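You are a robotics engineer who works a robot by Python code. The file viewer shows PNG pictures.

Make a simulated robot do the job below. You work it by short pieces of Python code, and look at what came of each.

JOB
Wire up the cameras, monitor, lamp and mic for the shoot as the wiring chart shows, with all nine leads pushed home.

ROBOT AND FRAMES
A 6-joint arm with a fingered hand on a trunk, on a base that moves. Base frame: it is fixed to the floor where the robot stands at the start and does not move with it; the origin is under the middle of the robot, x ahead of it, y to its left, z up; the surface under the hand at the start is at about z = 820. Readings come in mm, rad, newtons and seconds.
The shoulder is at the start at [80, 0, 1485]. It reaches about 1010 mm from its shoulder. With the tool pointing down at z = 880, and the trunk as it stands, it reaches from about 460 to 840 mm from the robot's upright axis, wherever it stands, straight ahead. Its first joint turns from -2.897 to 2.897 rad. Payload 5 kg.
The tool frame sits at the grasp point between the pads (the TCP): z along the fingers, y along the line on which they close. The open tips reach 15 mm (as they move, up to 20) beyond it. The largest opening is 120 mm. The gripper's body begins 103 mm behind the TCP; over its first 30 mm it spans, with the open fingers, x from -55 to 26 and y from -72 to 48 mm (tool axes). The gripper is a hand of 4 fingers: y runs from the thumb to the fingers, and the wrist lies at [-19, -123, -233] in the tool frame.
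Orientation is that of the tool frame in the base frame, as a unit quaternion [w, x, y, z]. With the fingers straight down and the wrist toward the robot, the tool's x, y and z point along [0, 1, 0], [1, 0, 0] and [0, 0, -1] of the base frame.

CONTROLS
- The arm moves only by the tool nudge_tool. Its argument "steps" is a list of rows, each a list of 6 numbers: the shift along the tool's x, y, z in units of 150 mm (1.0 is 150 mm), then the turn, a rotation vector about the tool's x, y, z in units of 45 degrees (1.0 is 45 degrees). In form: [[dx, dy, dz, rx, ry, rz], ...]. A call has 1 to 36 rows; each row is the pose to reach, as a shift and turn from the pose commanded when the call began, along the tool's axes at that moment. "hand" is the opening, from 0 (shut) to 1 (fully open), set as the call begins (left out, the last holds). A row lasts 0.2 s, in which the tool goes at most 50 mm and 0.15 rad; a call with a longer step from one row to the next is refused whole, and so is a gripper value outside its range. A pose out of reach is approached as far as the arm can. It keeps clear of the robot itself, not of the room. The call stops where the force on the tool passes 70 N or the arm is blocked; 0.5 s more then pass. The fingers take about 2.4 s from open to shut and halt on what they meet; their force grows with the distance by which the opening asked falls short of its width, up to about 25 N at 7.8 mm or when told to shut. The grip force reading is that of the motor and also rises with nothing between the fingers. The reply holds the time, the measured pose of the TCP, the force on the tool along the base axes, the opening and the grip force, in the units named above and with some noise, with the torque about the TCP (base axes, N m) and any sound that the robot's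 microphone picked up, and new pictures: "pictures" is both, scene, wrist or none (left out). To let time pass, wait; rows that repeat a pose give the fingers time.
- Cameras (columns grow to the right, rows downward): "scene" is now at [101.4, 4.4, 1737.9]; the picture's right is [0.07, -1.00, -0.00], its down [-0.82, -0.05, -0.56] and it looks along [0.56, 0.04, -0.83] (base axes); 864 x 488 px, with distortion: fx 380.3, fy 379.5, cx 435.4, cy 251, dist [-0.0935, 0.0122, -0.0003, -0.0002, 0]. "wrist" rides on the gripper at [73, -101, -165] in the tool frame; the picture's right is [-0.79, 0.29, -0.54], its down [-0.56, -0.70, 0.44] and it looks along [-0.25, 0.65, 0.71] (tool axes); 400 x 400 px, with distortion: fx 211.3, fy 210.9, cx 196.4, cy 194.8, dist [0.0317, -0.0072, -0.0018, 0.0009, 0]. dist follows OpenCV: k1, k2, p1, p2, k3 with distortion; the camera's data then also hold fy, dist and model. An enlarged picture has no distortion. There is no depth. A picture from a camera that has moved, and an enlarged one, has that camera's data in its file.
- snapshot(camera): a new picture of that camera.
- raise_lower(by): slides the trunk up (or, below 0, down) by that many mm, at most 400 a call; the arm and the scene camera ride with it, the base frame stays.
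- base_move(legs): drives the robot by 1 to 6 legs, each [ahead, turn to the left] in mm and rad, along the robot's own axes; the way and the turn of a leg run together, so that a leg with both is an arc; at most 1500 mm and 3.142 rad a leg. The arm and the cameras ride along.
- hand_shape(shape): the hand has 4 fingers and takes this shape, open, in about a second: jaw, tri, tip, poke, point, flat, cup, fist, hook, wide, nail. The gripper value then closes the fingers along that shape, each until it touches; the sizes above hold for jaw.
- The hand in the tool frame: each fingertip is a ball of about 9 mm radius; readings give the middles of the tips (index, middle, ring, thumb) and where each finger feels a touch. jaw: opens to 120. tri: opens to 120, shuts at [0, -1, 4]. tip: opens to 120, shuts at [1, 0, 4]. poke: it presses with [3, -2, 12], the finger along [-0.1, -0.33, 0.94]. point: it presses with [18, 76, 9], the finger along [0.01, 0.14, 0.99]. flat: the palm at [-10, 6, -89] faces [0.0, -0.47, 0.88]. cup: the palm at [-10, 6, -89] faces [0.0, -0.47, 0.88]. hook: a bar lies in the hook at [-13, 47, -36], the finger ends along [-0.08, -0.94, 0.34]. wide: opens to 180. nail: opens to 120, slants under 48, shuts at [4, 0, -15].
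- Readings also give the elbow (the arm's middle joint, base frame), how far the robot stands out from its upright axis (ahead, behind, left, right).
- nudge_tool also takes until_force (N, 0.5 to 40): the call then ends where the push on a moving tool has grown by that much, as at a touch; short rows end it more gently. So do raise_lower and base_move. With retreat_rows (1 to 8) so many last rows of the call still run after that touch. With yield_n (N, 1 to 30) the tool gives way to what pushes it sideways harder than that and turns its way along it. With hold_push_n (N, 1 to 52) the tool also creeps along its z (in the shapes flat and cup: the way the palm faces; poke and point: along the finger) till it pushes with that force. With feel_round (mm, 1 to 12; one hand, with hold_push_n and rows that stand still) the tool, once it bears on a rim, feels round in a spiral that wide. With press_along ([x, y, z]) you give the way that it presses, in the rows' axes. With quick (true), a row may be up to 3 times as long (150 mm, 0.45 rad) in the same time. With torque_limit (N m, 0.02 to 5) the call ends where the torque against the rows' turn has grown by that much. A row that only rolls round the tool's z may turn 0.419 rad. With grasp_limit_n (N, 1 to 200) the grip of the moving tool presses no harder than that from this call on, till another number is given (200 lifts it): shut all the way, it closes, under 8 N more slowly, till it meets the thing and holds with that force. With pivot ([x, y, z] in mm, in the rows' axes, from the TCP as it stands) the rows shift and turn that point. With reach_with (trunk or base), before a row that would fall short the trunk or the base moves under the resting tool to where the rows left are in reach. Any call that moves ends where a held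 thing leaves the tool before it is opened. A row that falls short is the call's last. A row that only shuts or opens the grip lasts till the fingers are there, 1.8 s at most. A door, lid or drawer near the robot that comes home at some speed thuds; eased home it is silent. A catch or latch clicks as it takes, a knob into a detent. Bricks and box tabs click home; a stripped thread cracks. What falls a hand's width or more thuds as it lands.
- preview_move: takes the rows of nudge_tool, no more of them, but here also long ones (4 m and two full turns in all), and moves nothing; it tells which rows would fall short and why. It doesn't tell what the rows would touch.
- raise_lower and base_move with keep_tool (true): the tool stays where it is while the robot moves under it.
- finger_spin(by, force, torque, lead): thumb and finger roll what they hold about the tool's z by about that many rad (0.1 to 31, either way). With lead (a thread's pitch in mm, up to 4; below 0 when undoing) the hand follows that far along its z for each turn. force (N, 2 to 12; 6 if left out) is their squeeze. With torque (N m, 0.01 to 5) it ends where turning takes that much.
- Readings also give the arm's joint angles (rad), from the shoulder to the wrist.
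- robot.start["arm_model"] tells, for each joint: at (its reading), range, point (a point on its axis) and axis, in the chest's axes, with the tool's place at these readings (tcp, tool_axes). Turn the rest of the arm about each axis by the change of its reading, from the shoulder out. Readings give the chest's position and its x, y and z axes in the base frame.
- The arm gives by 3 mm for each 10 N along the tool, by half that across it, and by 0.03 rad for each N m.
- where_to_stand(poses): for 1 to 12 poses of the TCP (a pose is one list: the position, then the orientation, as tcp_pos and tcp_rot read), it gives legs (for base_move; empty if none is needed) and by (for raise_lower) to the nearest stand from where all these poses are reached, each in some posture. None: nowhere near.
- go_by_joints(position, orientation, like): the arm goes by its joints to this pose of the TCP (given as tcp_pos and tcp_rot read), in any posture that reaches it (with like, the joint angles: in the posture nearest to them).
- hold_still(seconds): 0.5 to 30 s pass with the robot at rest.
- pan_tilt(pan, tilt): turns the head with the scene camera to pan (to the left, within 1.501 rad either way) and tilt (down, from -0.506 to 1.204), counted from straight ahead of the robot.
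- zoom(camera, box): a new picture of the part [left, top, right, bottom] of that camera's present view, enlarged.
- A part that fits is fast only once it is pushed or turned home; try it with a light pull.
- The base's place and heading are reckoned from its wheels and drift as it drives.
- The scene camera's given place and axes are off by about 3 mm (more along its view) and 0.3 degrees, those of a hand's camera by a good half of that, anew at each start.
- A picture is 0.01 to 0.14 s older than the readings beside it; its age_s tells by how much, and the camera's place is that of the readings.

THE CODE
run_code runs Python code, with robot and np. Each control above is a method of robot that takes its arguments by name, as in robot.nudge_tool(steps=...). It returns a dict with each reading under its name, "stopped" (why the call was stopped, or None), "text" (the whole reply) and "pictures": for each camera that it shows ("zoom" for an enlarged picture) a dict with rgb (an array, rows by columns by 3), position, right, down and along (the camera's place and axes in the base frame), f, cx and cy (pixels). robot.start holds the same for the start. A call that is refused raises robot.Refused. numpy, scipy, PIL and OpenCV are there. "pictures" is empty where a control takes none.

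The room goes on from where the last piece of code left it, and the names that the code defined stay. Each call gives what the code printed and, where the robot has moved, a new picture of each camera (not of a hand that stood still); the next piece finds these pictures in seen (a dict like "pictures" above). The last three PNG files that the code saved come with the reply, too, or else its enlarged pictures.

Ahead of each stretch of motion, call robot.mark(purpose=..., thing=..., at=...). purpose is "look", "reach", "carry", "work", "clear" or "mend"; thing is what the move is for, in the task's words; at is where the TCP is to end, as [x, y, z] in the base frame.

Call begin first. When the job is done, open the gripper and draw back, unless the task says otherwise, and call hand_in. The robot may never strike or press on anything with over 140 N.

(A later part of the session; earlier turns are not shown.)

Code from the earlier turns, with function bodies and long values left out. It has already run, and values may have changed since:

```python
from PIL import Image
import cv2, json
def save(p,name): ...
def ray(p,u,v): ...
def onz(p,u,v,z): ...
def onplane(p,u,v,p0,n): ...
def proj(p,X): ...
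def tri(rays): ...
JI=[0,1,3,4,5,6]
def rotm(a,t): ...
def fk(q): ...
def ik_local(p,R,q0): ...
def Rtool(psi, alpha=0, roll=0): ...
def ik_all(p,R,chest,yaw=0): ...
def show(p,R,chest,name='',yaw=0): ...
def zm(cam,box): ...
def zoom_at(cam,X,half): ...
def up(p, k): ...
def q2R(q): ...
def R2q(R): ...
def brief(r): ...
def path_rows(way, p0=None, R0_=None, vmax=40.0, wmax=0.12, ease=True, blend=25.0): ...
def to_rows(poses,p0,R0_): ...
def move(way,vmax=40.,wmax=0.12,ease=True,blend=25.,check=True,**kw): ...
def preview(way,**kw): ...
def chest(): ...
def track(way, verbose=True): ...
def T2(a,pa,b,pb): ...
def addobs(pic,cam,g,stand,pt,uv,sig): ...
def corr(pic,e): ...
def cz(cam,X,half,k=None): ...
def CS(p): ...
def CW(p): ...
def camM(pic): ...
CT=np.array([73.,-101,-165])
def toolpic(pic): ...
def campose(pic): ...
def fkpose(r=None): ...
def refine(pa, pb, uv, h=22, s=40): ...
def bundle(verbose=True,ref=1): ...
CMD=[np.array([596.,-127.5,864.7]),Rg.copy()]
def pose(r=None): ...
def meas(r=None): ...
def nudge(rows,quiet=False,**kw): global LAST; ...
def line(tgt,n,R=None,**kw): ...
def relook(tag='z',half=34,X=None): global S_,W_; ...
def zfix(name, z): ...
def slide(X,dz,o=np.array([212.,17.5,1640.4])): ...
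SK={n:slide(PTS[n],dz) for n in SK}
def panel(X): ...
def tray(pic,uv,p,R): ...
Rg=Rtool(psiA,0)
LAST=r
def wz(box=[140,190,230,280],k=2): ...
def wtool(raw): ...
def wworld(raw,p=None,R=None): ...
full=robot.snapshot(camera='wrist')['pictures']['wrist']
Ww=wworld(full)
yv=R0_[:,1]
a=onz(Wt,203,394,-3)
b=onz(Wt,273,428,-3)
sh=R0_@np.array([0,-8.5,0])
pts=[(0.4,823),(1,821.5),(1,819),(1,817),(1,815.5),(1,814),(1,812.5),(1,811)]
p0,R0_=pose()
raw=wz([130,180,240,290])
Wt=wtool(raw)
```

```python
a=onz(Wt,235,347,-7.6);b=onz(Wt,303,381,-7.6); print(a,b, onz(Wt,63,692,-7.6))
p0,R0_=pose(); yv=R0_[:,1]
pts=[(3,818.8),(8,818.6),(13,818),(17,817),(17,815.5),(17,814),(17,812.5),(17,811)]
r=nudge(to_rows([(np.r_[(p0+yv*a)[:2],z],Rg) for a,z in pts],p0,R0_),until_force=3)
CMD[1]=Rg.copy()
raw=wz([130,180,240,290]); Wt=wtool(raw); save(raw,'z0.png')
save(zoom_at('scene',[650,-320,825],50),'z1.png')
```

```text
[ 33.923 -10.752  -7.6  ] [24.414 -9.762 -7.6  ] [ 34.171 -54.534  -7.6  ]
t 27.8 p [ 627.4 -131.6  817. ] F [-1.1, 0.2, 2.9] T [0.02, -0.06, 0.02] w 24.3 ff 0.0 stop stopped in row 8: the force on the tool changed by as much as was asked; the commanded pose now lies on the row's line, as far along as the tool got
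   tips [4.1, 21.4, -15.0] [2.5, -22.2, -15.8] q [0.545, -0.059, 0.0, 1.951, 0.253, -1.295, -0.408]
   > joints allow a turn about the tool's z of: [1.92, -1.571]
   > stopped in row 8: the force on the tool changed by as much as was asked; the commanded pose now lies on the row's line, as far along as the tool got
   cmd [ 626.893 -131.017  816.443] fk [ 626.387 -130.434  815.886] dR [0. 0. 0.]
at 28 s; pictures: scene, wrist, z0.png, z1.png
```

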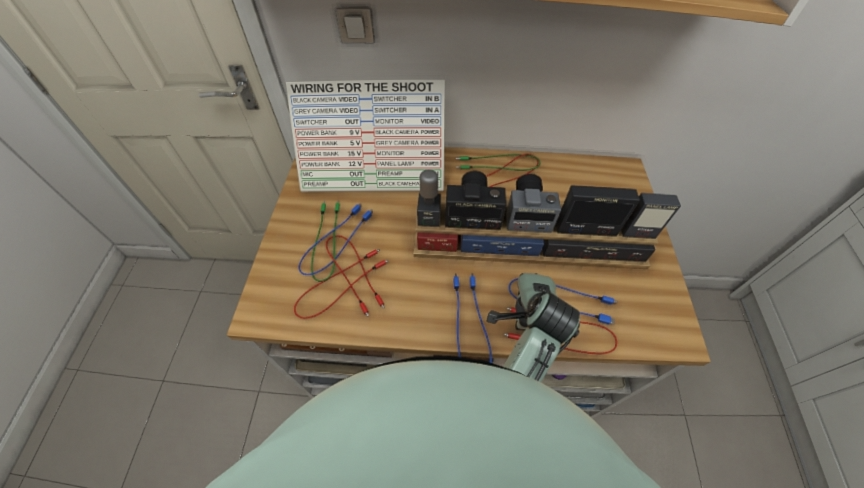

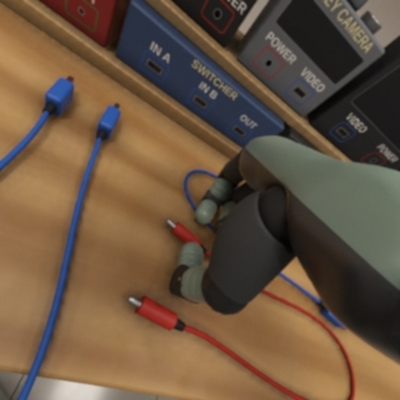

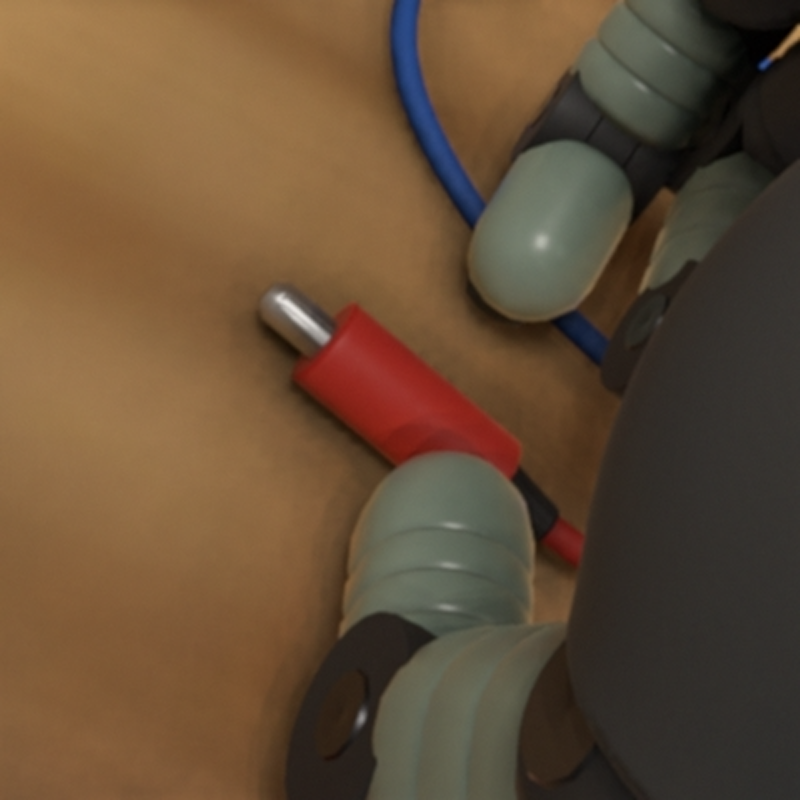

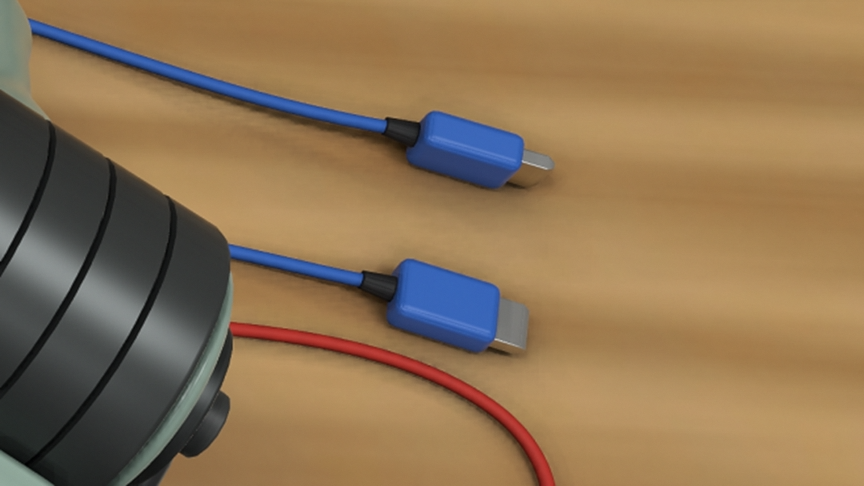

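```python
r=nudge([[0,0,0,0,0,0]],hand=0,grasp_limit_n=5,hold_push_n=3)
CMD[1]=Rg.copy()
raw=wz([130,180,240,290]); save(raw,'z0.png')
robot.mark(purpose='carry',thing='red lead, first plug',at=[765,-345,860])
r=line(CMD[0]+[0,0,32],4)
raw=wz([140,190,220,270]); save(raw,'z1.png')
```

```text
t 29.5 p [ 627.6 -131.6  817.4] F [1.6, -0.6, 1.9] T [0.06, 0.0, 0.0] w 3.8 ff 4.9 stop None
   tips [5.8, 9.7, -15.1] [2.2, -15.4, -15.4] q [0.545, -0.059, 0.0, 1.953, 0.253, -1.297, -0.405]
   > touch: [[2.5, 2.6, -9.0], -, -, [-0.1, -7.5, -10.5]]
   > joints allow a turn about the tool's z of: [1.92, -1.571]
   cmd [ 627.014 -130.982  816.95 ] fk [ 626.428 -130.364  816.501] dR [0. 0. 0.]
t 30.7 p [ 627.4 -131.1  847.4] F [0.4, 1.1, -0.3] T [0.0, 0.01, 0.0] w 3.2 ff 4.8 stop None
   tips [5.4, 9.1, -14.3] [2.2, -15.4, -15.4] q [0.543, -0.04, 0.0, 2.026, 0.246, -1.388, -0.382]
   > touch: [[4.1, 2.8, -10.1], -, -, [0.6, -7.8, -10.2]]
   > joints allow a turn about the tool's z of: [1.745, -1.396]
   cmd [ 627.014 -130.982  848.95 ] fk [ 626.082 -129.576  846.879] dR [-0.083 -0.079  0.09 ]
at 31 s; pictures: scene, wrist, z0.png, z1.png
```

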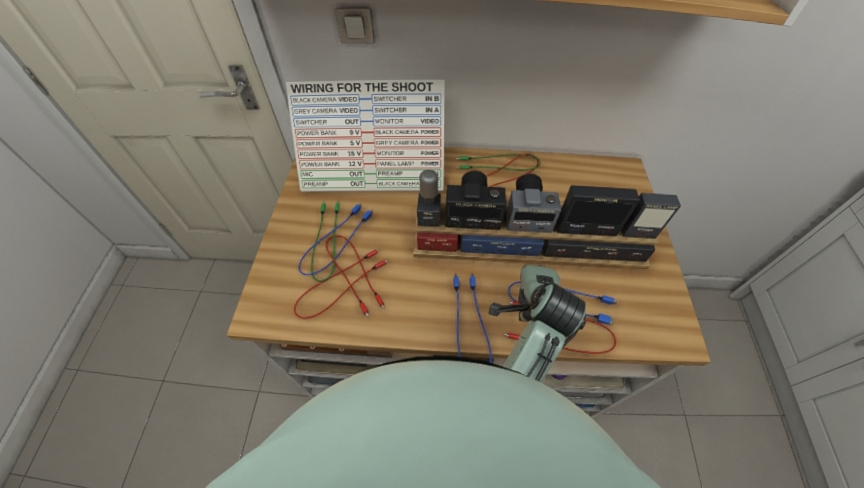

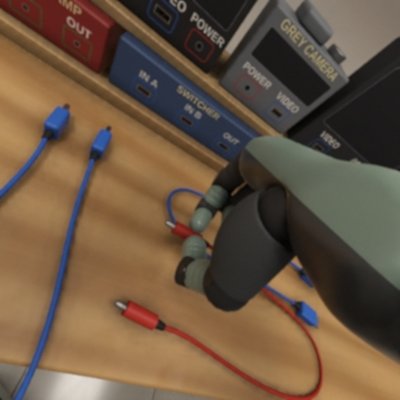

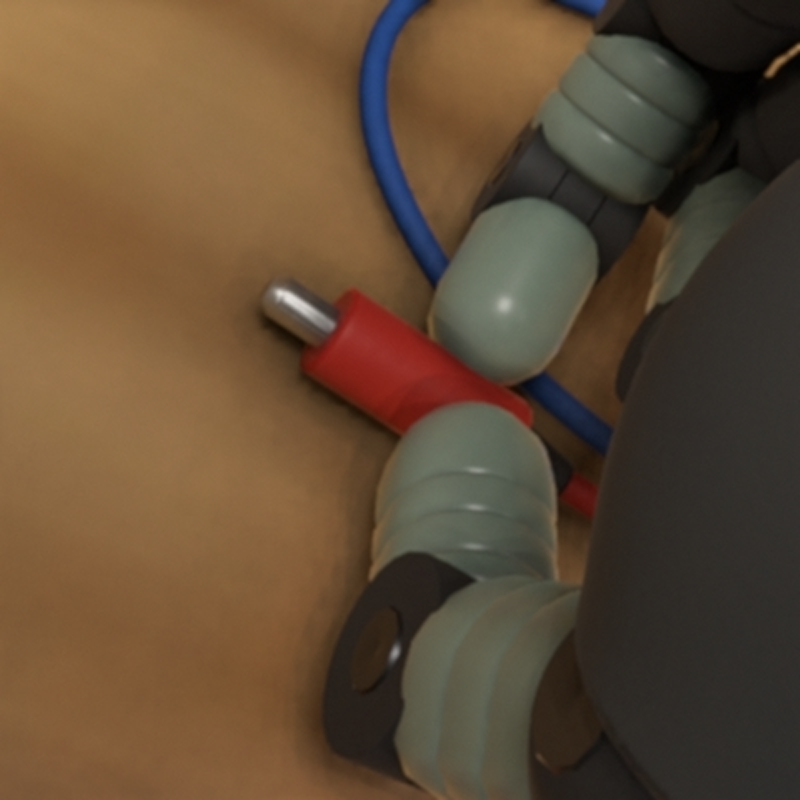

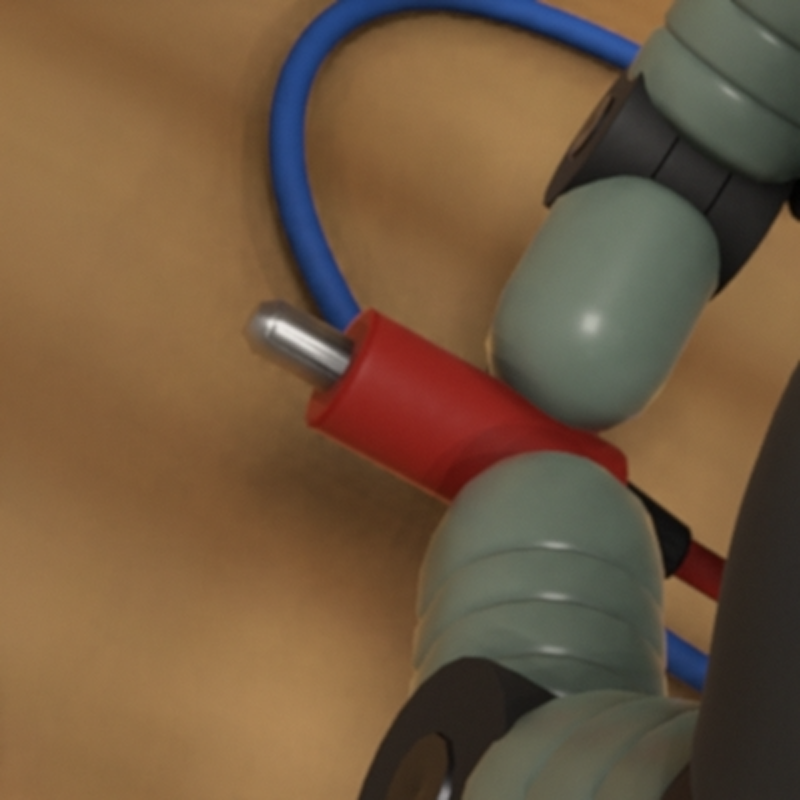

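```python
Wt=wtool(raw)
for uv in [(249,322),(342,367),(681,553)]:
    print(onz(Wt,*uv,-9.3),onplane(Wt,*uv,[0,-2.5,0],[0,1,0]))
print(proj(Wt,np.array(LAST['fingertips'][0])),proj(Wt,np.array(LAST['fingertips'][3])))
p,R=pose()
S_=CS(zoom_at('scene',p+R@np.array([20,0,-9.]),36)); save(S_,'z0.png')
```

```text
[34.409 -5.827 -9.3  ] [33.099 -2.5   -3.83 ]
[24.904 -4.602 -9.3  ] [23.882 -2.5   -5.888]
[-13.34   -1.823  -9.3  ] [-12.763  -2.5   -10.369]
[586.768 340.839] [543.469 578.41 ]
at 31 s; pictures: z0.png
```

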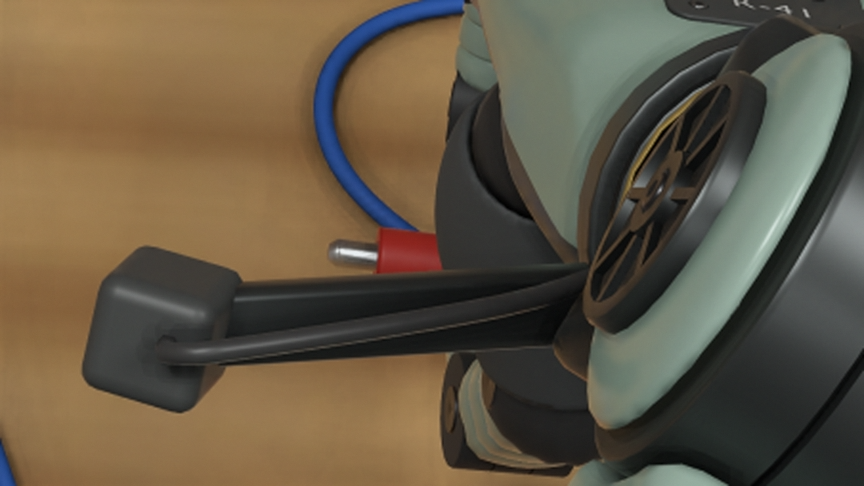

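```python
PSI=4.88
NV=np.array([np.cos(np.radians(PSI)),np.sin(np.radians(PSI)),0]); LV=np.array([-NV[1],NV[0],0]); UPV=np.array([0,0,1.])
def seg(a,b,ra,rb,n=4): return [(np.array(a)+(np.array(b)-np.array(a))*s,ra+(rb-ra)*s) for s in np.linspace(0,1,n)]
def handmodel(w=12):
    d=(w-12)/2
    M={}
    M['index']=seg((5,9.5+d,-15),(3,29+d,-21),9,10.5)+seg((3,29+d,-21),(3,41+d*.6,-47),10.5,11)+seg((3,41+d*.6,-47),(6,38,-95),11,14,6)
    M['thumb']=seg((2,-15-d,-15),(1.5,-41-d,-23),9,10.5)+seg((1.5,-41-d,-23),(-2,-46-d*.6,-60),10.5,13)+seg((-2,-46-d*.6,-60),(2,-38,-90),13,24)+seg((2,-38,-90),(2,-35,-112),24,22,3)
    M['curled']=seg((-12,-4,-55),(-13,22,-42),9,11)+seg((-33,-8,-62),(-35,20,-46),9,11)+seg((-13,22,-42),(-14,42,-60),11,11)+seg((-35,20,-46),(-36,40,-64),11,11)
    M['palm']=[(np.array([x,y,z]),14) for x in (-41,-14,12) for y,z in [(34,-105),(10,-117),(-20,-125),(-50,-135)]]
    M['flange']=[(np.array([-19,-75,-169.]),46),(np.array([-19,-123,-233.]),62)]
    M['cam']=[(np.array([75,-110,-175.]),16)]+seg((15,-85,-175),(68,-108,-175),9,9,6)
    return M
BOX={'table':([-255,-560,700],[450,560,820]),'base':([-10,-455,820],[130,160,840]),'low':([0,-435,840],[80,148,893]),'shelf':([13,-450,893],[130,157,907]),
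 'micbase':([25.5,96,907],[75,149,965]),'michead':([28,102,965],[71,144,1066]),'BC':([25.5,-52,907],[85,82,1001]),'BChump':([29,-5,1000],[80,36,1021]),'BCbtn':([45,-37,1000],[68,-14,1010]),'BClens':([85,-15,915],[140,45,985]),
 'GC':([25.5,-176,907],[80,-68,994]),'GChump':([29,-135,990],[76,-97,1014]),'GCbtn':([42,-168,990],[65,-145,1003]),'GClens':([80,-150,915],[135,-90,980]),'MON':([25.5,-339,907],[62,-190,1041]),'LAMP':([25.5,-438,907],[62,-355,1032])}
PLUGGED={}
def plugboxes():
    B={}
    for n,kind in PLUGGED.items():
        c=panel(SK[n]); w=11 if kind=='blue' else 6
        B['plug '+n]=([c[0]-37,c[1]-w,c[2]-6],[c[0],c[1]+w,c[2]+6])
    return B
def clearance(p,R,w=12,top=4,extra={},skip=()):
    out=[]
    for part,sp in handmodel(w).items():
        for bn,(lo,hi) in {**BOX,**plugboxes(),**extra}.items():
            if bn in skip: continue
            d=min(np.linalg.norm(np.maximum(0,np.maximum(np.array(lo)-c,c-np.array(hi))))-r for c,r in [(panel(p+R@s),r) for s,r in sp])
            out.append((round(d,1),part,bn))
    return [(float(a),b,c) for a,b,c in sorted(out)[:top]]
def ins_pose(name,tipT,axT,roll,lean=0,depth=9.3,wide=np.array([0,1.,0])):
    # tool pose with the plug's tip 'depth' mm inside the socket; roll>0 leans the hand to the right
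    a=axT/np.linalg.norm(axT); y=wide-a*(wide@a); y/=np.linalg.norm(y); Pf=np.stack([a,y,np.cross(a,y)],1)
    Rw=rotm(NV,np.radians(roll))@Rtool(PSI,0)
    Rw=rotm(-LV,np.radians(lean))@Rw
    R=Rw@Pf.T
    return SK[name]+NV*depth-R@tipT,R
tipT=np.array([34.4,-5.8,-9.3]); axT=np.array([np.cos(.087),-np.sin(.087),0])
for roll in (0,33,38,42,48):
    for lean in (0,4):
        p,R=ins_pose('V12',tipT,axT,roll,lean); print(roll,lean,panel(p+R@np.array([75,-110,-175.])).round(),clearance(p,R))
p,R=ins_pose('V12',tipT,axT,42,3)
for cz_ in (1387,1300,1250): show(p,R,np.array([110.8,5.7,cz_]),str(cz_),0.083)
```

```text
0 0 [  59. -238. 1022.] [(-16.0, 'cam', 'MON'), (9.0, 'flange', 'MON'), (9.8, 'thumb', 'low'), (12.2, 'index', 'low')]
0 4 [  47. -238. 1025.] [(-16.0, 'cam', 'MON'), (10.7, 'thumb', 'low'), (12.5, 'index', 'low'), (14.2, 'index', 'base')]
33 0 [  59. -344. 1050.] [(-5.4, 'cam', 'MON'), (4.2, 'cam', 'LAMP'), (6.9, 'index', 'base'), (9.8, 'thumb', 'low')]
33 4 [  45. -344. 1053.] [(-2.7, 'cam', 'MON'), (5.2, 'index', 'base'), (7.8, 'cam', 'LAMP'), (11.9, 'index', 'low')]
38 0 [  59. -361. 1049.] [(1.0, 'cam', 'LAMP'), (5.6, 'index', 'base'), (7.5, 'cam', 'MON'), (8.7, 'palm', 'low')]
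38 4 [  45. -361. 1052.] [(3.9, 'cam', 'LAMP'), (4.1, 'index', 'base'), (8.7, 'cam', 'MON'), (10.3, 'palm', 'low')]
42 0 [  59. -375. 1047.] [(-1.1, 'cam', 'LAMP'), (4.9, 'index', 'base'), (4.9, 'palm', 'low'), (8.7, 'index', 'low')]
42 4 [  46. -375. 1050.] [(1.9, 'cam', 'LAMP'), (3.5, 'index', 'base'), (6.9, 'palm', 'low'), (11.1, 'index', 'low')]
48 0 [  59. -394. 1042.] [(-6.0, 'cam', 'LAMP'), (2.3, 'palm', 'low'), (4.3, 'index', 'base'), (8.7, 'index', 'low')]
48 4 [  46. -394. 1045.] [(-3.0, 'cam', 'LAMP'), (2.8, 'index', 'base'), (4.8, 'palm', 'low'), (7.9, 'index', 'table')]
1387 NONE 
1300  [ 0.73  0.98  0.7   0.07 -1.73  0.91] elb[ 477. -204. 1105.]
1250  [ 0.73  0.99  0.82  0.07 -1.87  0.92] elb[ 479. -205. 1059.]
at 31 s; pictures: none, as the robot has not moved
```

```python
p,R=ins_pose('V12',tipT,axT,38,4)
for n,ro in [('V5',12),('V9',0),('SWA',0),('PREIN',0),('MICOUT',0),('GCPOW',0),('LAMP',0)]:
    show(*ins_pose(n,tipT,axT,ro,4),np.array([110.8,5.7,1297]),n,0.083)
r=robot.raise_lower(by=-90,keep_tool=True); LAST=r; brief(r); print(fkpose()[0],r['chest position'])
CMD[0]=(CMD[0]+2*meas()[0])/3
pre=p-NV*75+UPV*22
way=[(CMD[0]+np.array([15,-25,45]),Rtool(75,0)),(pre,R)]
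track(way)
r=move(way,vmax=35,hand=0,grasp_limit_n=15)
raw=wz([140,190,220,270]); save(raw,'z0.png'); Wt=wtool(raw)
S_=CS(zoom_at('scene',SK['V12']-NV*35,50)); save(S_,'z1.png')
```

```text
V5  [ 0.38  0.54  1.54 -0.42 -1.87  1.12] elb[421. -58. 967.] | [ 0.38  0.54  1.54  2.73  1.87 -2.02] elb[421. -58. 967.]
V9  [ 0.4   0.54  1.48 -0.59 -1.7   1.1 ] elb[419. -64. 967.] | [ 0.4   0.54  1.48  2.55  1.7  -2.04] elb[419. -64. 967.]
SWA NONE 
PREIN NONE 
MICOUT NONE 
GCPOW NONE 
LAMP  [ 0.57  0.8   1.18 -0.53 -1.6   0.99] elb[ 473. -136. 1042.] | [ 0.57  0.8   1.18  2.61  1.6  -2.15] elb[ 473. -136. 1042.]
t 32.7 p [ 627.2 -131.1  847.7] F [0.2, 0.4, 0.7] T [0.02, 0.03, 0.01] w 3.1 ff 4.7 stop None
   tips [5.4, 9.1, -14.3] [2.2, -15.4, -15.4] q [0.543, 0.059, 0.0, 2.206, 0.243, -1.658, -0.314]
   > touch: [[4.7, 1.4, -10.4], -, -, [0.9, -8.2, -10.5]]
[ 626.351 -130.411  848.421] [110.7, 4.3, 1297.9]
rows 15 min [ 0.53  0.09  1.24 -0.   -1.99 -0.25] max [ 0.79  0.74  2.23  0.2  -1.69  0.86] err 0.0 end [   0.79    0.74    1.24    0.03   -1.99    0.86    0.    421.33 -186.68 1024.63]
t 36.1 p [ 693.8 -351.3  867.8] F [1.2, 0.1, -0.5] T [0.01, 0.0, 0.01] w 0.5 ff 15.1 stop None
   tips [5.0, 7.4, -13.6] [2.4, -14.6, -16.0] q [0.792, 0.742, 0.0, 1.243, 0.033, -1.988, 0.859]
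   > touch: [[1.9, 2.2, -8.5], -, -, [2.5, -8.1, -9.7]]
   > joints allow a turn about the tool's z of: [0.0, -1.92]
   cmd [ 692.327 -351.393  867.192] fk [ 691.929 -350.524  866.76 ] dR [ 0.254 -0.061 -0.201]
at 36 s; pictures: scene, wrist, z0.png, z1.png
```

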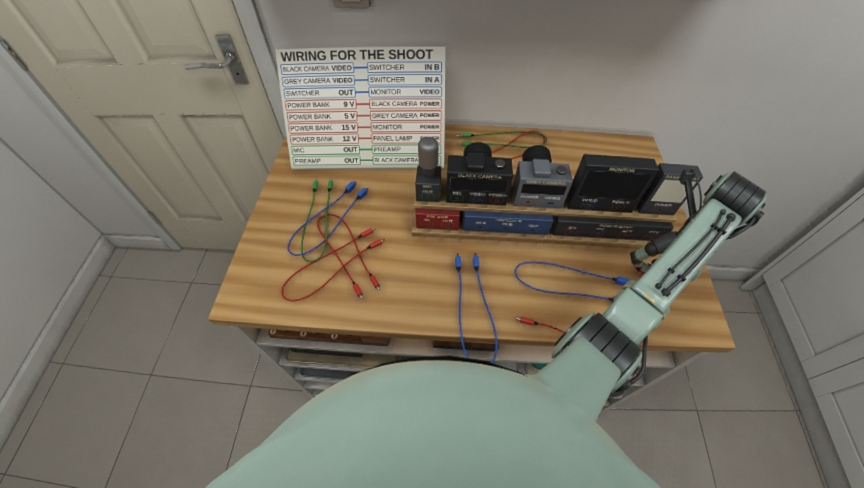

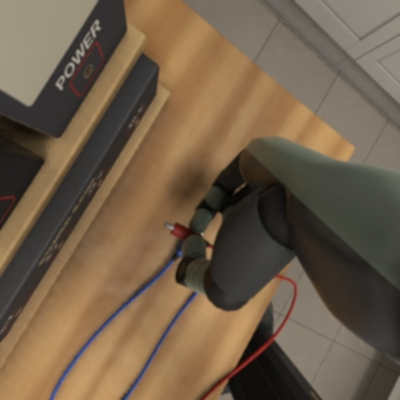

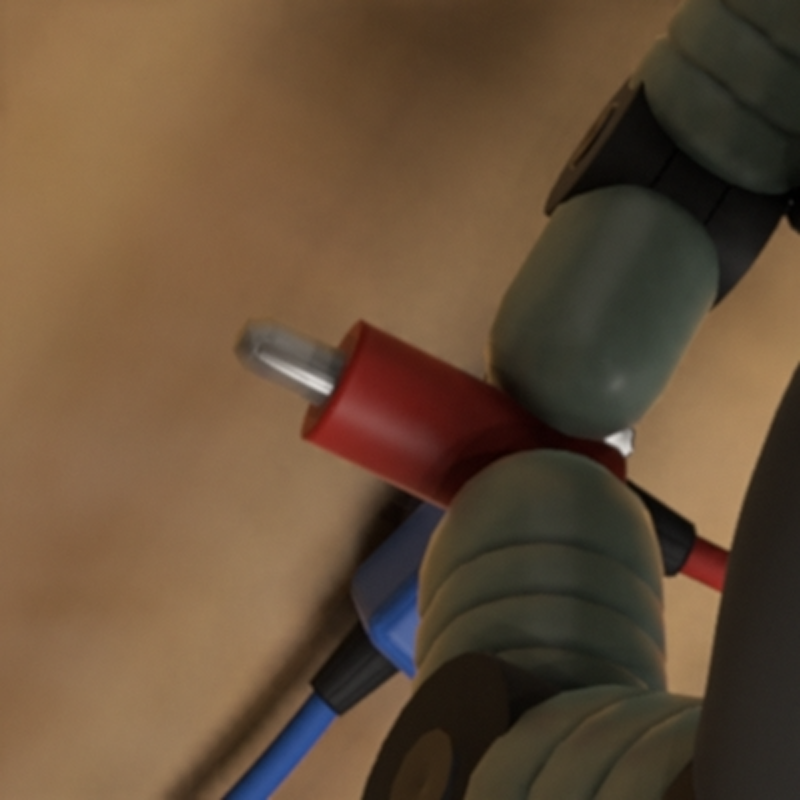

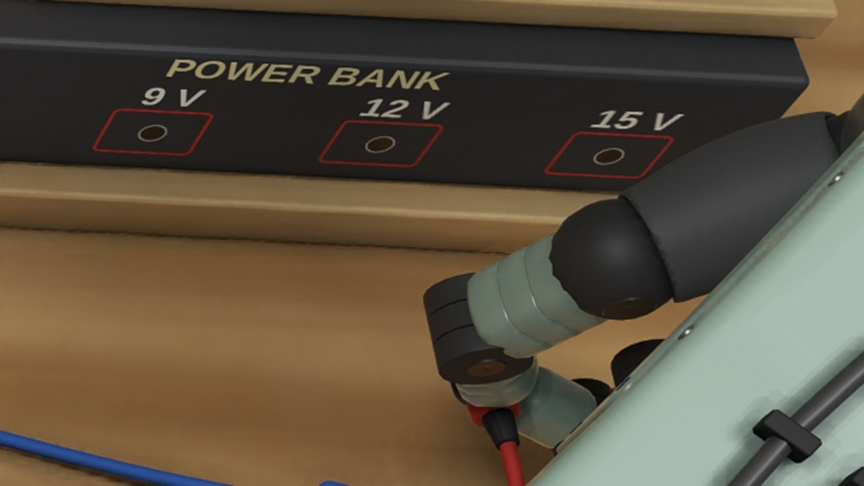

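```python
p,R=pose()
for uv in [(237,340),(333,379),(688,556)]:
    print(onz(Wt,*uv,-9.2),onplane(Wt,*uv,[0,-3,0],[0,1,0]))
print('relief end',tri([tray(S_,(507,444),p,R),ray(Wt,688,556)]))
print('V12 in scene',proj(S_,SK['V12']),proj(S_,SK['V9']),proj(S_,SK['V15']))
for n,uv in dict(V9=(152.5,133),V12=(380,144.5),V15=(609,156)).items(): print(n,panel(onplane(S_,*uv,SK[n],NV))-panel(SK[n]))
raw2=wz([30,30,180,230]); Ww=wworld(raw2)
img=raw2['rgb'].copy()
for n in ['LAMP','V15','V12']:
    u,v=proj(Ww,SK[n]); cv2.circle(img,(int(round(u)),int(round(v))),2,(0,255,0),-1); print(n,u,v)
Image.fromarray(img).save('z0.png')
```

```text
[34.64  -7.945 -9.2  ] [32.662 -3.    -0.883]
[25.183 -6.083 -9.2  ] [23.671 -3.    -4.115]
[-14.207  -1.62   -9.2  ] [-13.022  -3.    -11.376]
relief end (array([-12.671,  -3.409, -10.871]), [np.float64(0.737115070007036), np.float64(0.7371150700070527)])
V12 in scene [379.232 145.72 ] [151.916 134.119] [607.787 157.25 ]
V9 [ 0.    -0.056  0.469]
V12 [-0.    -0.069  0.519]
V15 [-0.    -0.16   0.543]
LAMP 335.77171426941857 172.58873186443196
V15 524.052124549197 368.97319205066947
V12 375.3327532924255 610.6186064485835
at 36 s; pictures: z0.png
```

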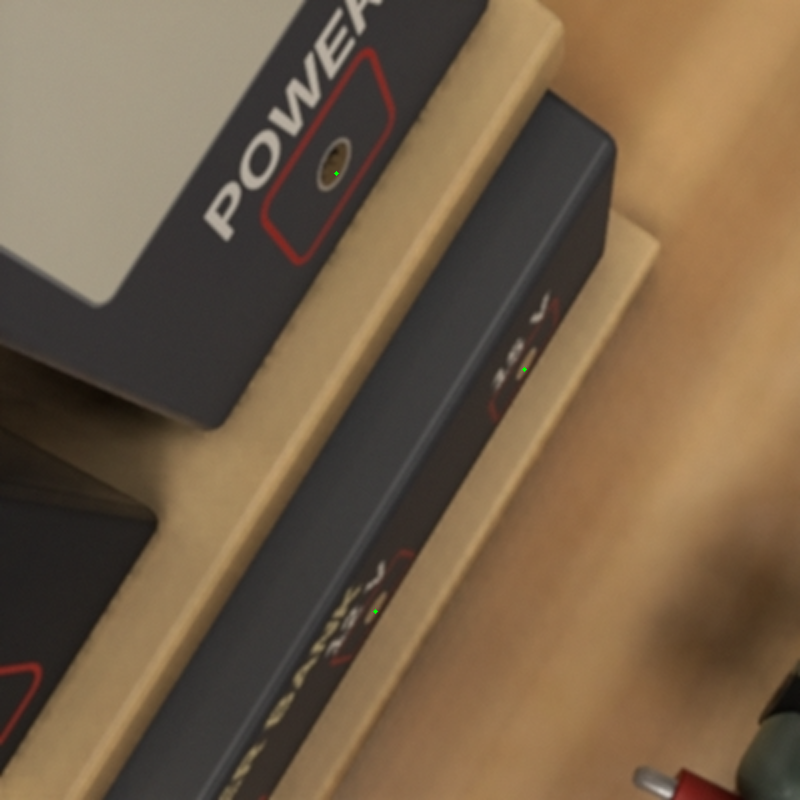

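```python
def avgzoom(cam,box,n=4):
    ps=[zm(cam,box) for i in range(n)]
    q=dict(ps[0]); q['rgb']=np.mean([x['rgb'] for x in ps],0).round().astype(np.uint8); return q
rawA=avgzoom('wrist',[158,212,192,246]); print(rawA['f'])
q=up(rawA,2); g=(255*(q['rgb']/255.)**0.6).astype(np.uint8); Image.fromarray(g).save('z0.png')
S2=CS(avgzoom('scene',[628,252,656,268])); save(S2,'z1.png')
```

```text
2483.9
at 36 s; pictures: z0.png, z1.png
```

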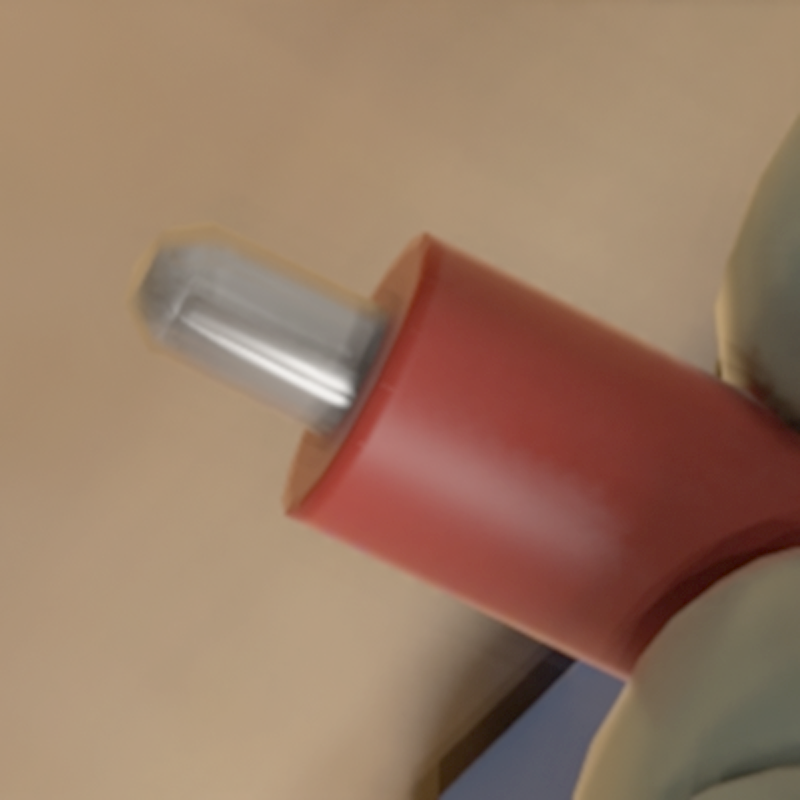

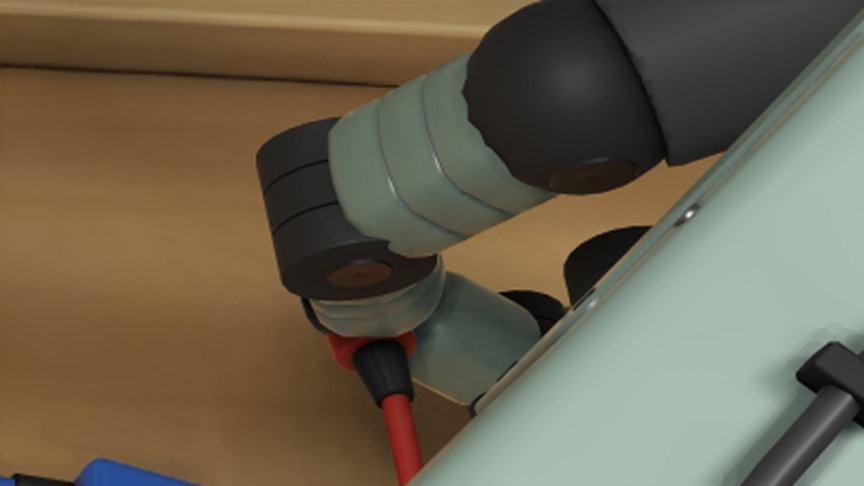

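```python
def touches(r=None):
    r=r or LAST
    t=r.get('touch'); 
    return t
print(LAST.get('touch'))
def round_pose(pic,tip,c1,c2,b,pinch,pin=9.3):
    # pic in tool frame; c1,c2 ends of the front face's long axis; b its half short axis (px)
    c=(np.array(c1)+np.array(c2))/2.; a=np.linalg.norm(np.array(c1)-np.array(c2))/2
    o,dc=ray(pic,*c); _,dt=ray(pic,*tip); _,d1=ray(pic,*c1); _,d2=ray(pic,*c2)
    e=dt-dc*(dt@dc); e/=np.linalg.norm(e)
    e2=np.cross(d1-d2,dc); e2/=np.linalg.norm(e2); e2*=np.sign(e2@e); e=(e+e2)/np.linalg.norm(e+e2)
    s=b/a; ax=e*np.sqrt(1-s*s)-dc*s
    # depth: axis passes nearest to the pinch
    A=np.stack([dc,ax],1); k=np.linalg.lstsq(A,np.array(pinch)-o,rcond=None)[0]
    F=o+dc*k[0]; dia=k[0]*np.linalg.norm(d1-d2)
    T=F+ax*pin
    print('face',F,'tip',T,'yaw',np.degrees(np.arctan2(ax[1],ax[0])).round(1),'pitch',np.degrees(np.arcsin(ax[2])).round(1),'dia',dia.round(2),'grip behind face',(-k[1]).round(1),'miss',np.linalg.norm(F+ax*k[1]-pinch).round(1),'tip px',proj(pic,T))
    return T,ax
tipT,axT=round_pose(wtool(q),(131,290),(428,234),(287,514),26.8,[3.0,-3.0,-9.1])
for roll,lean in [(38,0),(38,2),(36,2),(40,2),(30,2)]:
    p,R=ins_pose('V12',tipT,axT,roll,lean); print(roll,lean,panel(p+R@np.array([75,-110,-175.])).round(),clearance(p,R))
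```

```text
[[1.9, 2.2, -8.5], None, None, [2.5, -8.1, -9.7]]
face [24.392 -4.415 -6.346] tip [33.559 -5.265 -5.028] yaw -5.3 pitch 8.2 dia 11.9 grip behind face 21.6 miss 0.6 tip px [137.545 278.875]
38 0 [  36. -364. 1057.] [(6.8, 'index', 'base'), (9.1, 'cam', 'LAMP'), (10.9, 'thumb', 'low'), (12.5, 'index', 'low')]
38 2 [  29. -364. 1058.] [(6.1, 'index', 'base'), (9.9, 'cam', 'LAMP'), (12.1, 'thumb', 'low'), (12.3, 'index', 'low')]
36 2 [  29. -357. 1059.] [(6.5, 'index', 'base'), (9.5, 'cam', 'MON'), (10.7, 'cam', 'LAMP'), (12.1, 'thumb', 'low')]
40 2 [  29. -371. 1057.] [(5.7, 'index', 'base'), (8.9, 'cam', 'LAMP'), (12.1, 'thumb', 'low'), (12.3, 'index', 'low')]
30 2 [  29. -336. 1060.] [(2.6, 'cam', 'MON'), (8.1, 'index', 'base'), (12.0, 'thumb', 'low'), (12.4, 'index', 'low')]
at 36 s; pictures: none, as the robot has not moved
```

```python
o,dt=ray(wtool(q),131,290); tipT=o+dt*((tipT-o)@dt); print(tipT)
SK['V12']=SK['V12']-LV*0.6+UPV*0.3
pH,RI=ins_pose('V12',tipT,axT,37,1)
def tipnow(r=None):
    p,R=meas(r); return panel(p+R@tipT)
def report(name):
    print('   tip rel socket: meas',(tipnow()-panel(SK[name])).round(1),'cmd',(panel(CMD[0]+CMD[1]@tipT)-panel(SK[name])).round(1),'F panel',np.round([np.array(LAST['contact_force'])@v for v in (NV,LV,UPV)],1))
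way=[(pH-NV*35+UPV*2,RI),(pH-NV*15,RI)]
track(way)
r=move(way,vmax=25,blend=10); report('V12')
robot.mark(purpose='work',thing='red plug into power bank 12 V',at=[float(x) for x in pH])
r=line(pH+NV*2,8,until_force=4); CMD[1]=RI.copy(); report('V12')
S_=CS(zoom_at('scene',SK['V12']-NV*20,36)); save(S_,'z0.png')
```

```text
[33.539 -5.683 -4.785]
rows 3 min [ 0.73  0.75  1.07  0.04 -1.93  0.91] max [ 0.78  0.8   1.21  0.04 -1.81  1.01] err 0.0 end [   0.73    0.8     1.07    0.04   -1.81    1.01    0.    443.77 -182.28 1041.85]
t 37.4 p [ 755.4 -345.5  847.7] F [1.0, 0.0, -0.2] T [-0.02, 0.01, 0.02] w 0.5 ff 15.1 stop None
   tips [5.0, 7.4, -13.6] [2.4, -14.6, -16.0] q [0.731, 0.798, 0.0, 1.075, 0.04, -1.808, 1.004]
   > touch: [[1.7, 2.2, -9.2], -, -, [1.6, -8.6, -8.5]]
   > joints allow a turn about the tool's z of: [0.524, -1.745]
   cmd [ 753.477 -346.726  847.154] fk [ 753.96  -345.403  847.746] dR [-0.353  0.161  0.256]
   tip rel socket: meas [-4.3  1.4  0.5] cmd [-5.7  0.   0. ] F panel [ 1.  -0.1 -0.2]
t 39.1 p [ 763.2 -345.7  847.5] F [0.2, 0.8, 0.7] T [0.01, -0.01, 0.01] w 0.3 ff 14.6 stop stopped in row 6: the force on the tool changed by as much as was asked; the commanded pose now lies on the row's line, as far along as the tool got
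   tips [5.0, 7.4, -13.6] [2.4, -14.6, -16.0] q [0.724, 0.819, 0.0, 1.035, 0.04, -1.787, 1.011]
   > touch: [[3.4, 2.3, -8.9], -, -, [3.3, -7.7, -8.5]]
   > joints allow a turn about the tool's z of: [0.524, -1.745]
   > stopped in row 6: the force on the tool changed by as much as was asked; the commanded pose now lies on the row's line, as far along as the tool got
   cmd [ 762.781 -345.682  847.888] fk [ 762.361 -345.663  848.276] dR [0. 0. 0.]
   tip rel socket: meas [3.7 0.4 0.7] cmd [3.7 0.2 0.7] F panel [0.3 0.8 0.7]
at 39 s; pictures: scene, wrist, z0.png
```

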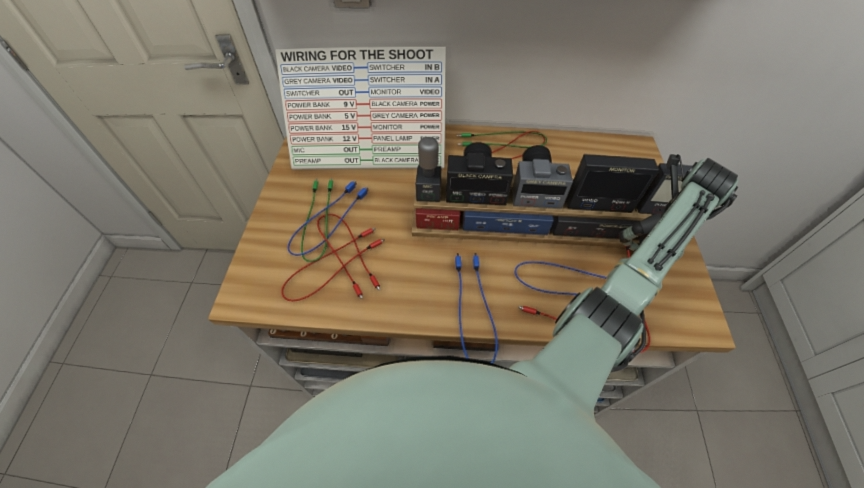

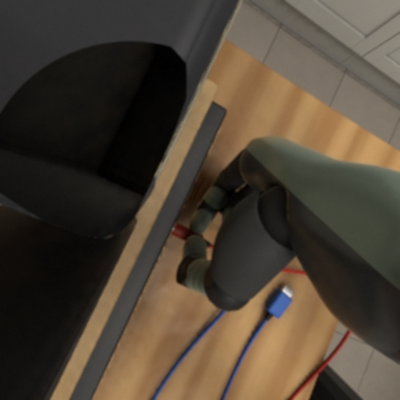

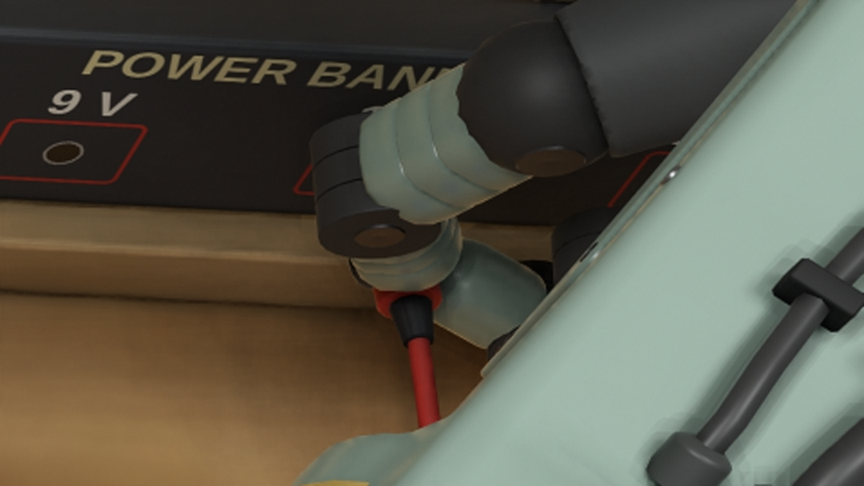

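```python
def plugview(name='z0.png',box=[156,208,204,256],n=2,marks=None,g=0.6):
    raw=up(avgzoom('wrist',box,n),1.5); P=wtool(raw)
    img=(255*(raw['rgb']/255.)**g).astype(np.uint8).copy()
    if marks is not None:
        for X in marks:
            u,v=proj(P,X); cv2.drawMarker(img,(int(round(u)),int(round(v))),(0,255,255),cv2.MARKER_CROSS,9,1)
    Image.fromarray(img).save(name); return P
def marks_round(T,a,r=6):
    v=np.cross(a,T-CT); v/=np.linalg.norm(v); F=T-a*9.3
    return [T,F+v*r,F-v*r,F-a*28+v*r,F-a*28-v*r]
P=plugview(marks=marks_round(tipT,axT))
```

```text
at 40 s; pictures: z0.png
```

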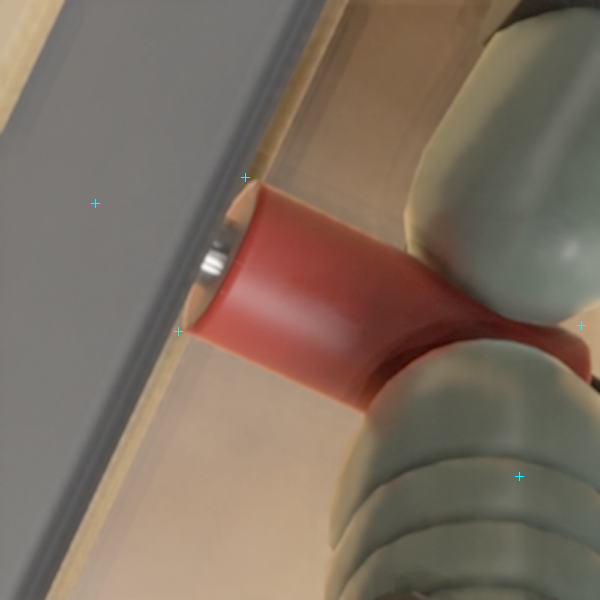

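```python
r=line(CMD[0]+NV*11,8,until_force=14,hand=0,grasp_limit_n=25); CMD[1]=RI.copy(); report('V12')
P=plugview(marks=marks_round(tipT,axT))
S_=CS(zoom_at('scene',SK['V12']-NV*20,30)); save(S_,'z1.png')
```

```text
t 41.6 p [ 770.  -345.5  847.6] F [-7.6, -1.1, 0.3] T [0.03, -0.09, -0.02] w 0.2 ff 25.1 stop None
   tips [5.0, 7.4, -13.6] [1.2, -14.2, -15.9] q [0.716, 0.84, 0.0, 0.991, 0.038, -1.766, 1.018]
   > touch: [[3.2, 1.5, -8.6], -, -, [2.7, -8.1, -8.5]]
   > joints allow a turn about the tool's z of: [0.349, -1.745]
   > heard: snap
   cmd [ 773.741 -344.746  847.888] fk [ 770.275 -345.247  848.405] dR [-0.13   0.192  0.159]
   tip rel socket: meas [11.1  0.   0.7] cmd [14.7  0.2  0.7] F panel [-7.7 -0.4  0.3]
at 42 s; pictures: scene, wrist, z0.png, z1.png
```

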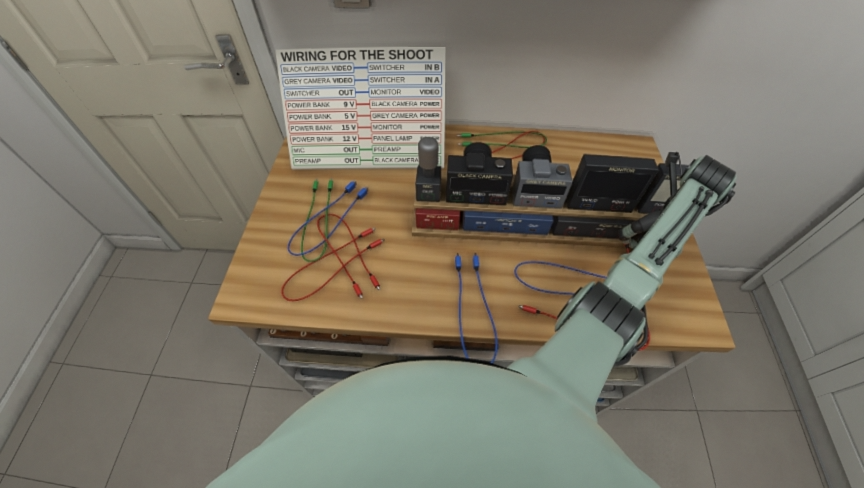

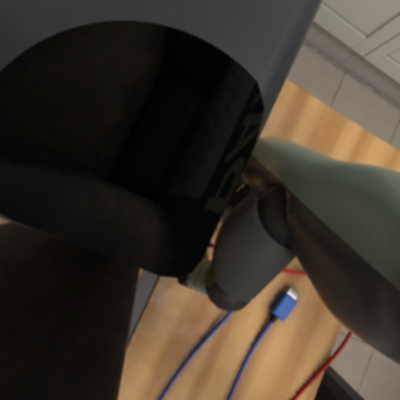

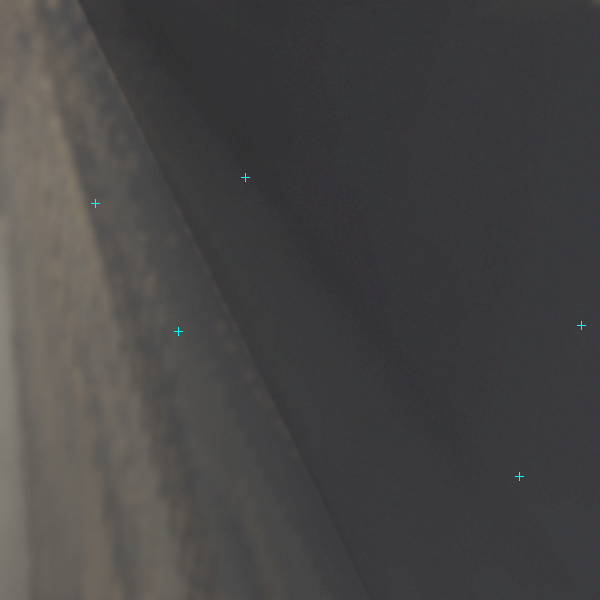

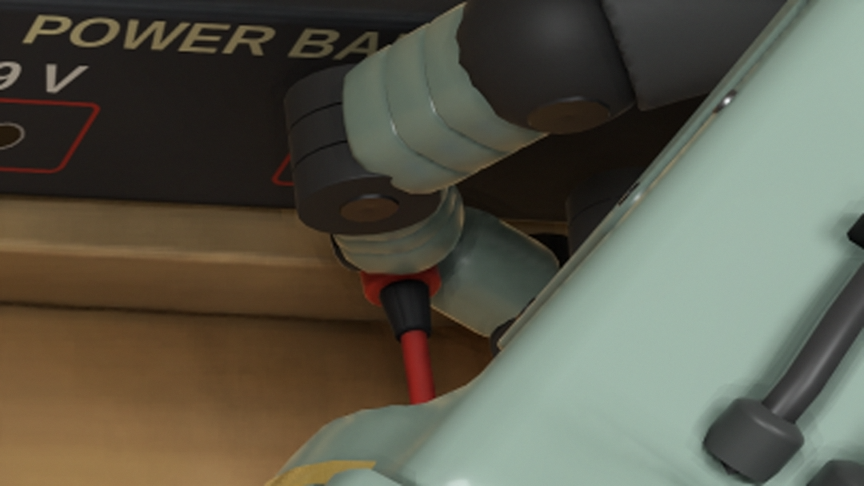

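```python
PLUGGED['V12']='red'
def release_rows(back=4.0,n=3):
    p0,R0_=pose()
    return [(p0-NV*back*min(1,(k+1)/2),R0_) for k in range(n)]
def release_and_go(way,w=22,back=4.0,vmax=40,out=(14,24),**kw):
    p0,R0_=pose(); rel=release_rows(back); p1=rel[-1][0]; zt=R0_[:,2]
    first=[(p1-NV*out[0]*0.3-zt*out[1]*0.25,R0_),(p1-NV*out[0]-zt*out[1]*0.8,R0_)]
    rest=path_rows(way,first[-1][0],R0_,vmax,0.12,True,25.)
    poses=rel+first+rest
    c,yaw=chest(); Rz=rotm(UPV,yaw); q=np.array(LAST['joint angles']); worst=[];emax=0
    for p,R in poses[2:]:
        q,e=ik_local(Rz.T@(p-c),Rz.T@R,q); emax=max(emax,e); worst.append(clearance(p,R,w,1,skip=[])[0])
    print('ik err',round(emax,1),'q',q[JI].round(2),'clear',sorted(worst)[:3])
    if kw.pop('dry',False): return
    assert emax<3
    return nudge(to_rows(poses,p0,R0_),hand=w/120,**kw)
p0,R0_=pose()
way=[(p0-NV*60+UPV*55,Rtool(20,5,25)),(np.array([630,-325,890.]),Rtool(81,0))]
release_and_go(way,dry=True)
```

```text
ik err 0.0 q [ 0.9   0.36  1.93  0.38 -1.73 -0.49] clear [(1.2, 'thumb', 'plug V12'), (4.9, 'thumb', 'plug V12'), (13.8, 'index', 'plug V12')]
at 42 s; pictures: none, as the robot has not moved
```

```python
robot.mark(purpose='clear',thing='red plug in power bank 12 V',at=[630,-325,890])
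r=release_and_go(way,w=30)
S_=CS(zoom_at('scene',SK['V12']-NV*90,70)); save(S_,'z0.png')
```

```text
ik err 0.0 q [ 0.9   0.36  1.93  0.38 -1.73 -0.49] clear [(4.5, 'index', 'base'), (7.8, 'thumb', 'plug V12'), (16.8, 'index', 'plug V12')]
t 46.1 p [ 629.1 -325.9  888.2] F [-0.3, 0.6, 0.0] T [0.0, 0.01, 0.01] w 30.5 ff 0.0 stop None
   tips [2.5, 24.4, -15.0] [3.1, -24.6, -17.0] q [0.901, 0.354, 0.0, 1.929, 0.38, -1.735, -0.492]
   > joints allow a turn about the tool's z of: [1.745, -0.698]
   cmd [ 630. -325.  890.] fk [ 629.384 -325.541  889.568] dR [-0.074  0.087  0.078]
at 46 s; pictures: scene, wrist, z0.png
```

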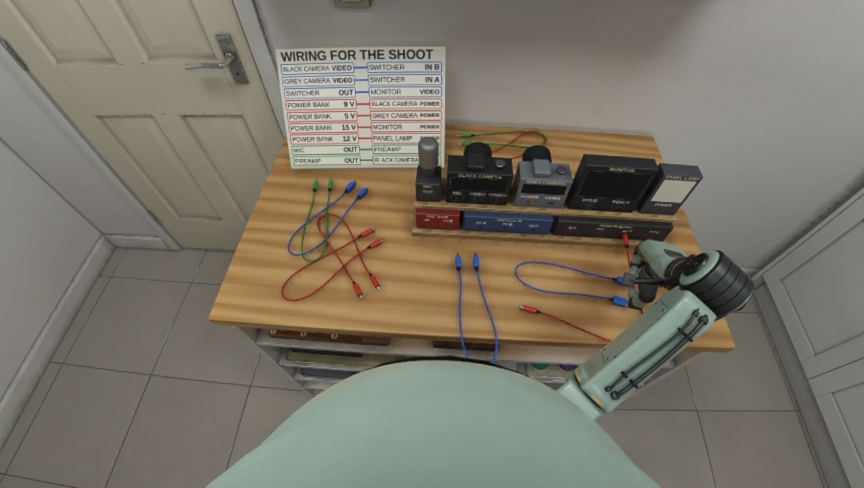

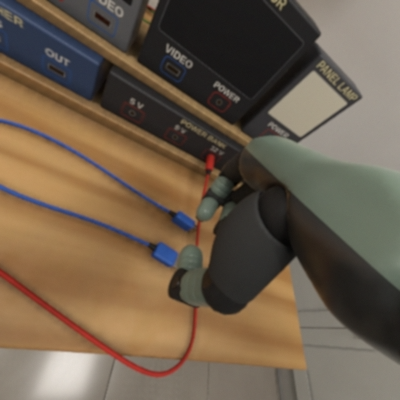

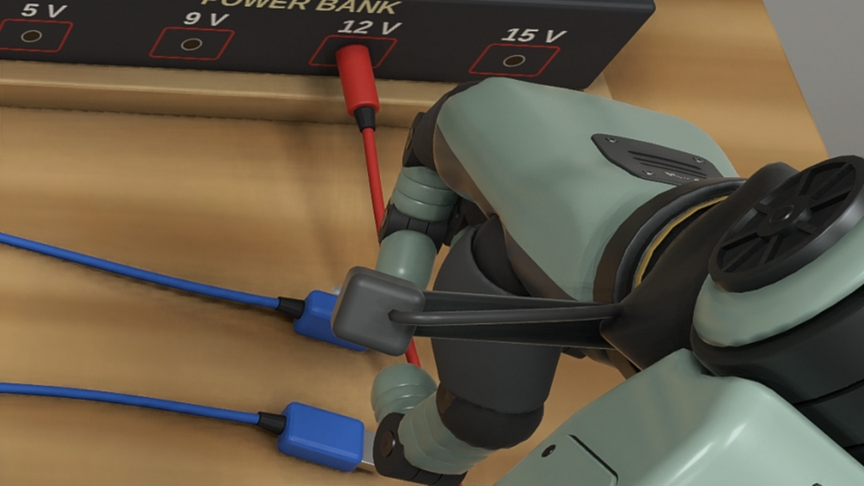

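```python
raw=wz([135,195,215,275]); Ww=wworld(raw); save(raw,'z0.png')
print('relief end',onz(S_,259,419,825.7),'top corners',[onz(S_,*uv,831.4).round(1) for uv in [(291,403),(364,422),(360,458),(282,436)]])
print('C relief',onz(S_,280,303,830.5))
```

```text
relief end [ 635.241 -304.319  825.7  ] top corners [array([ 640.6, -314.5,  831.4]), array([ 636.5, -340.5,  831.4]), array([ 621. , -336.9,  831.4]), array([ 625.9, -309.5,  831.4])]
C relief [ 685.114 -315.952  830.5  ]
at 46 s; pictures: z0.png
```

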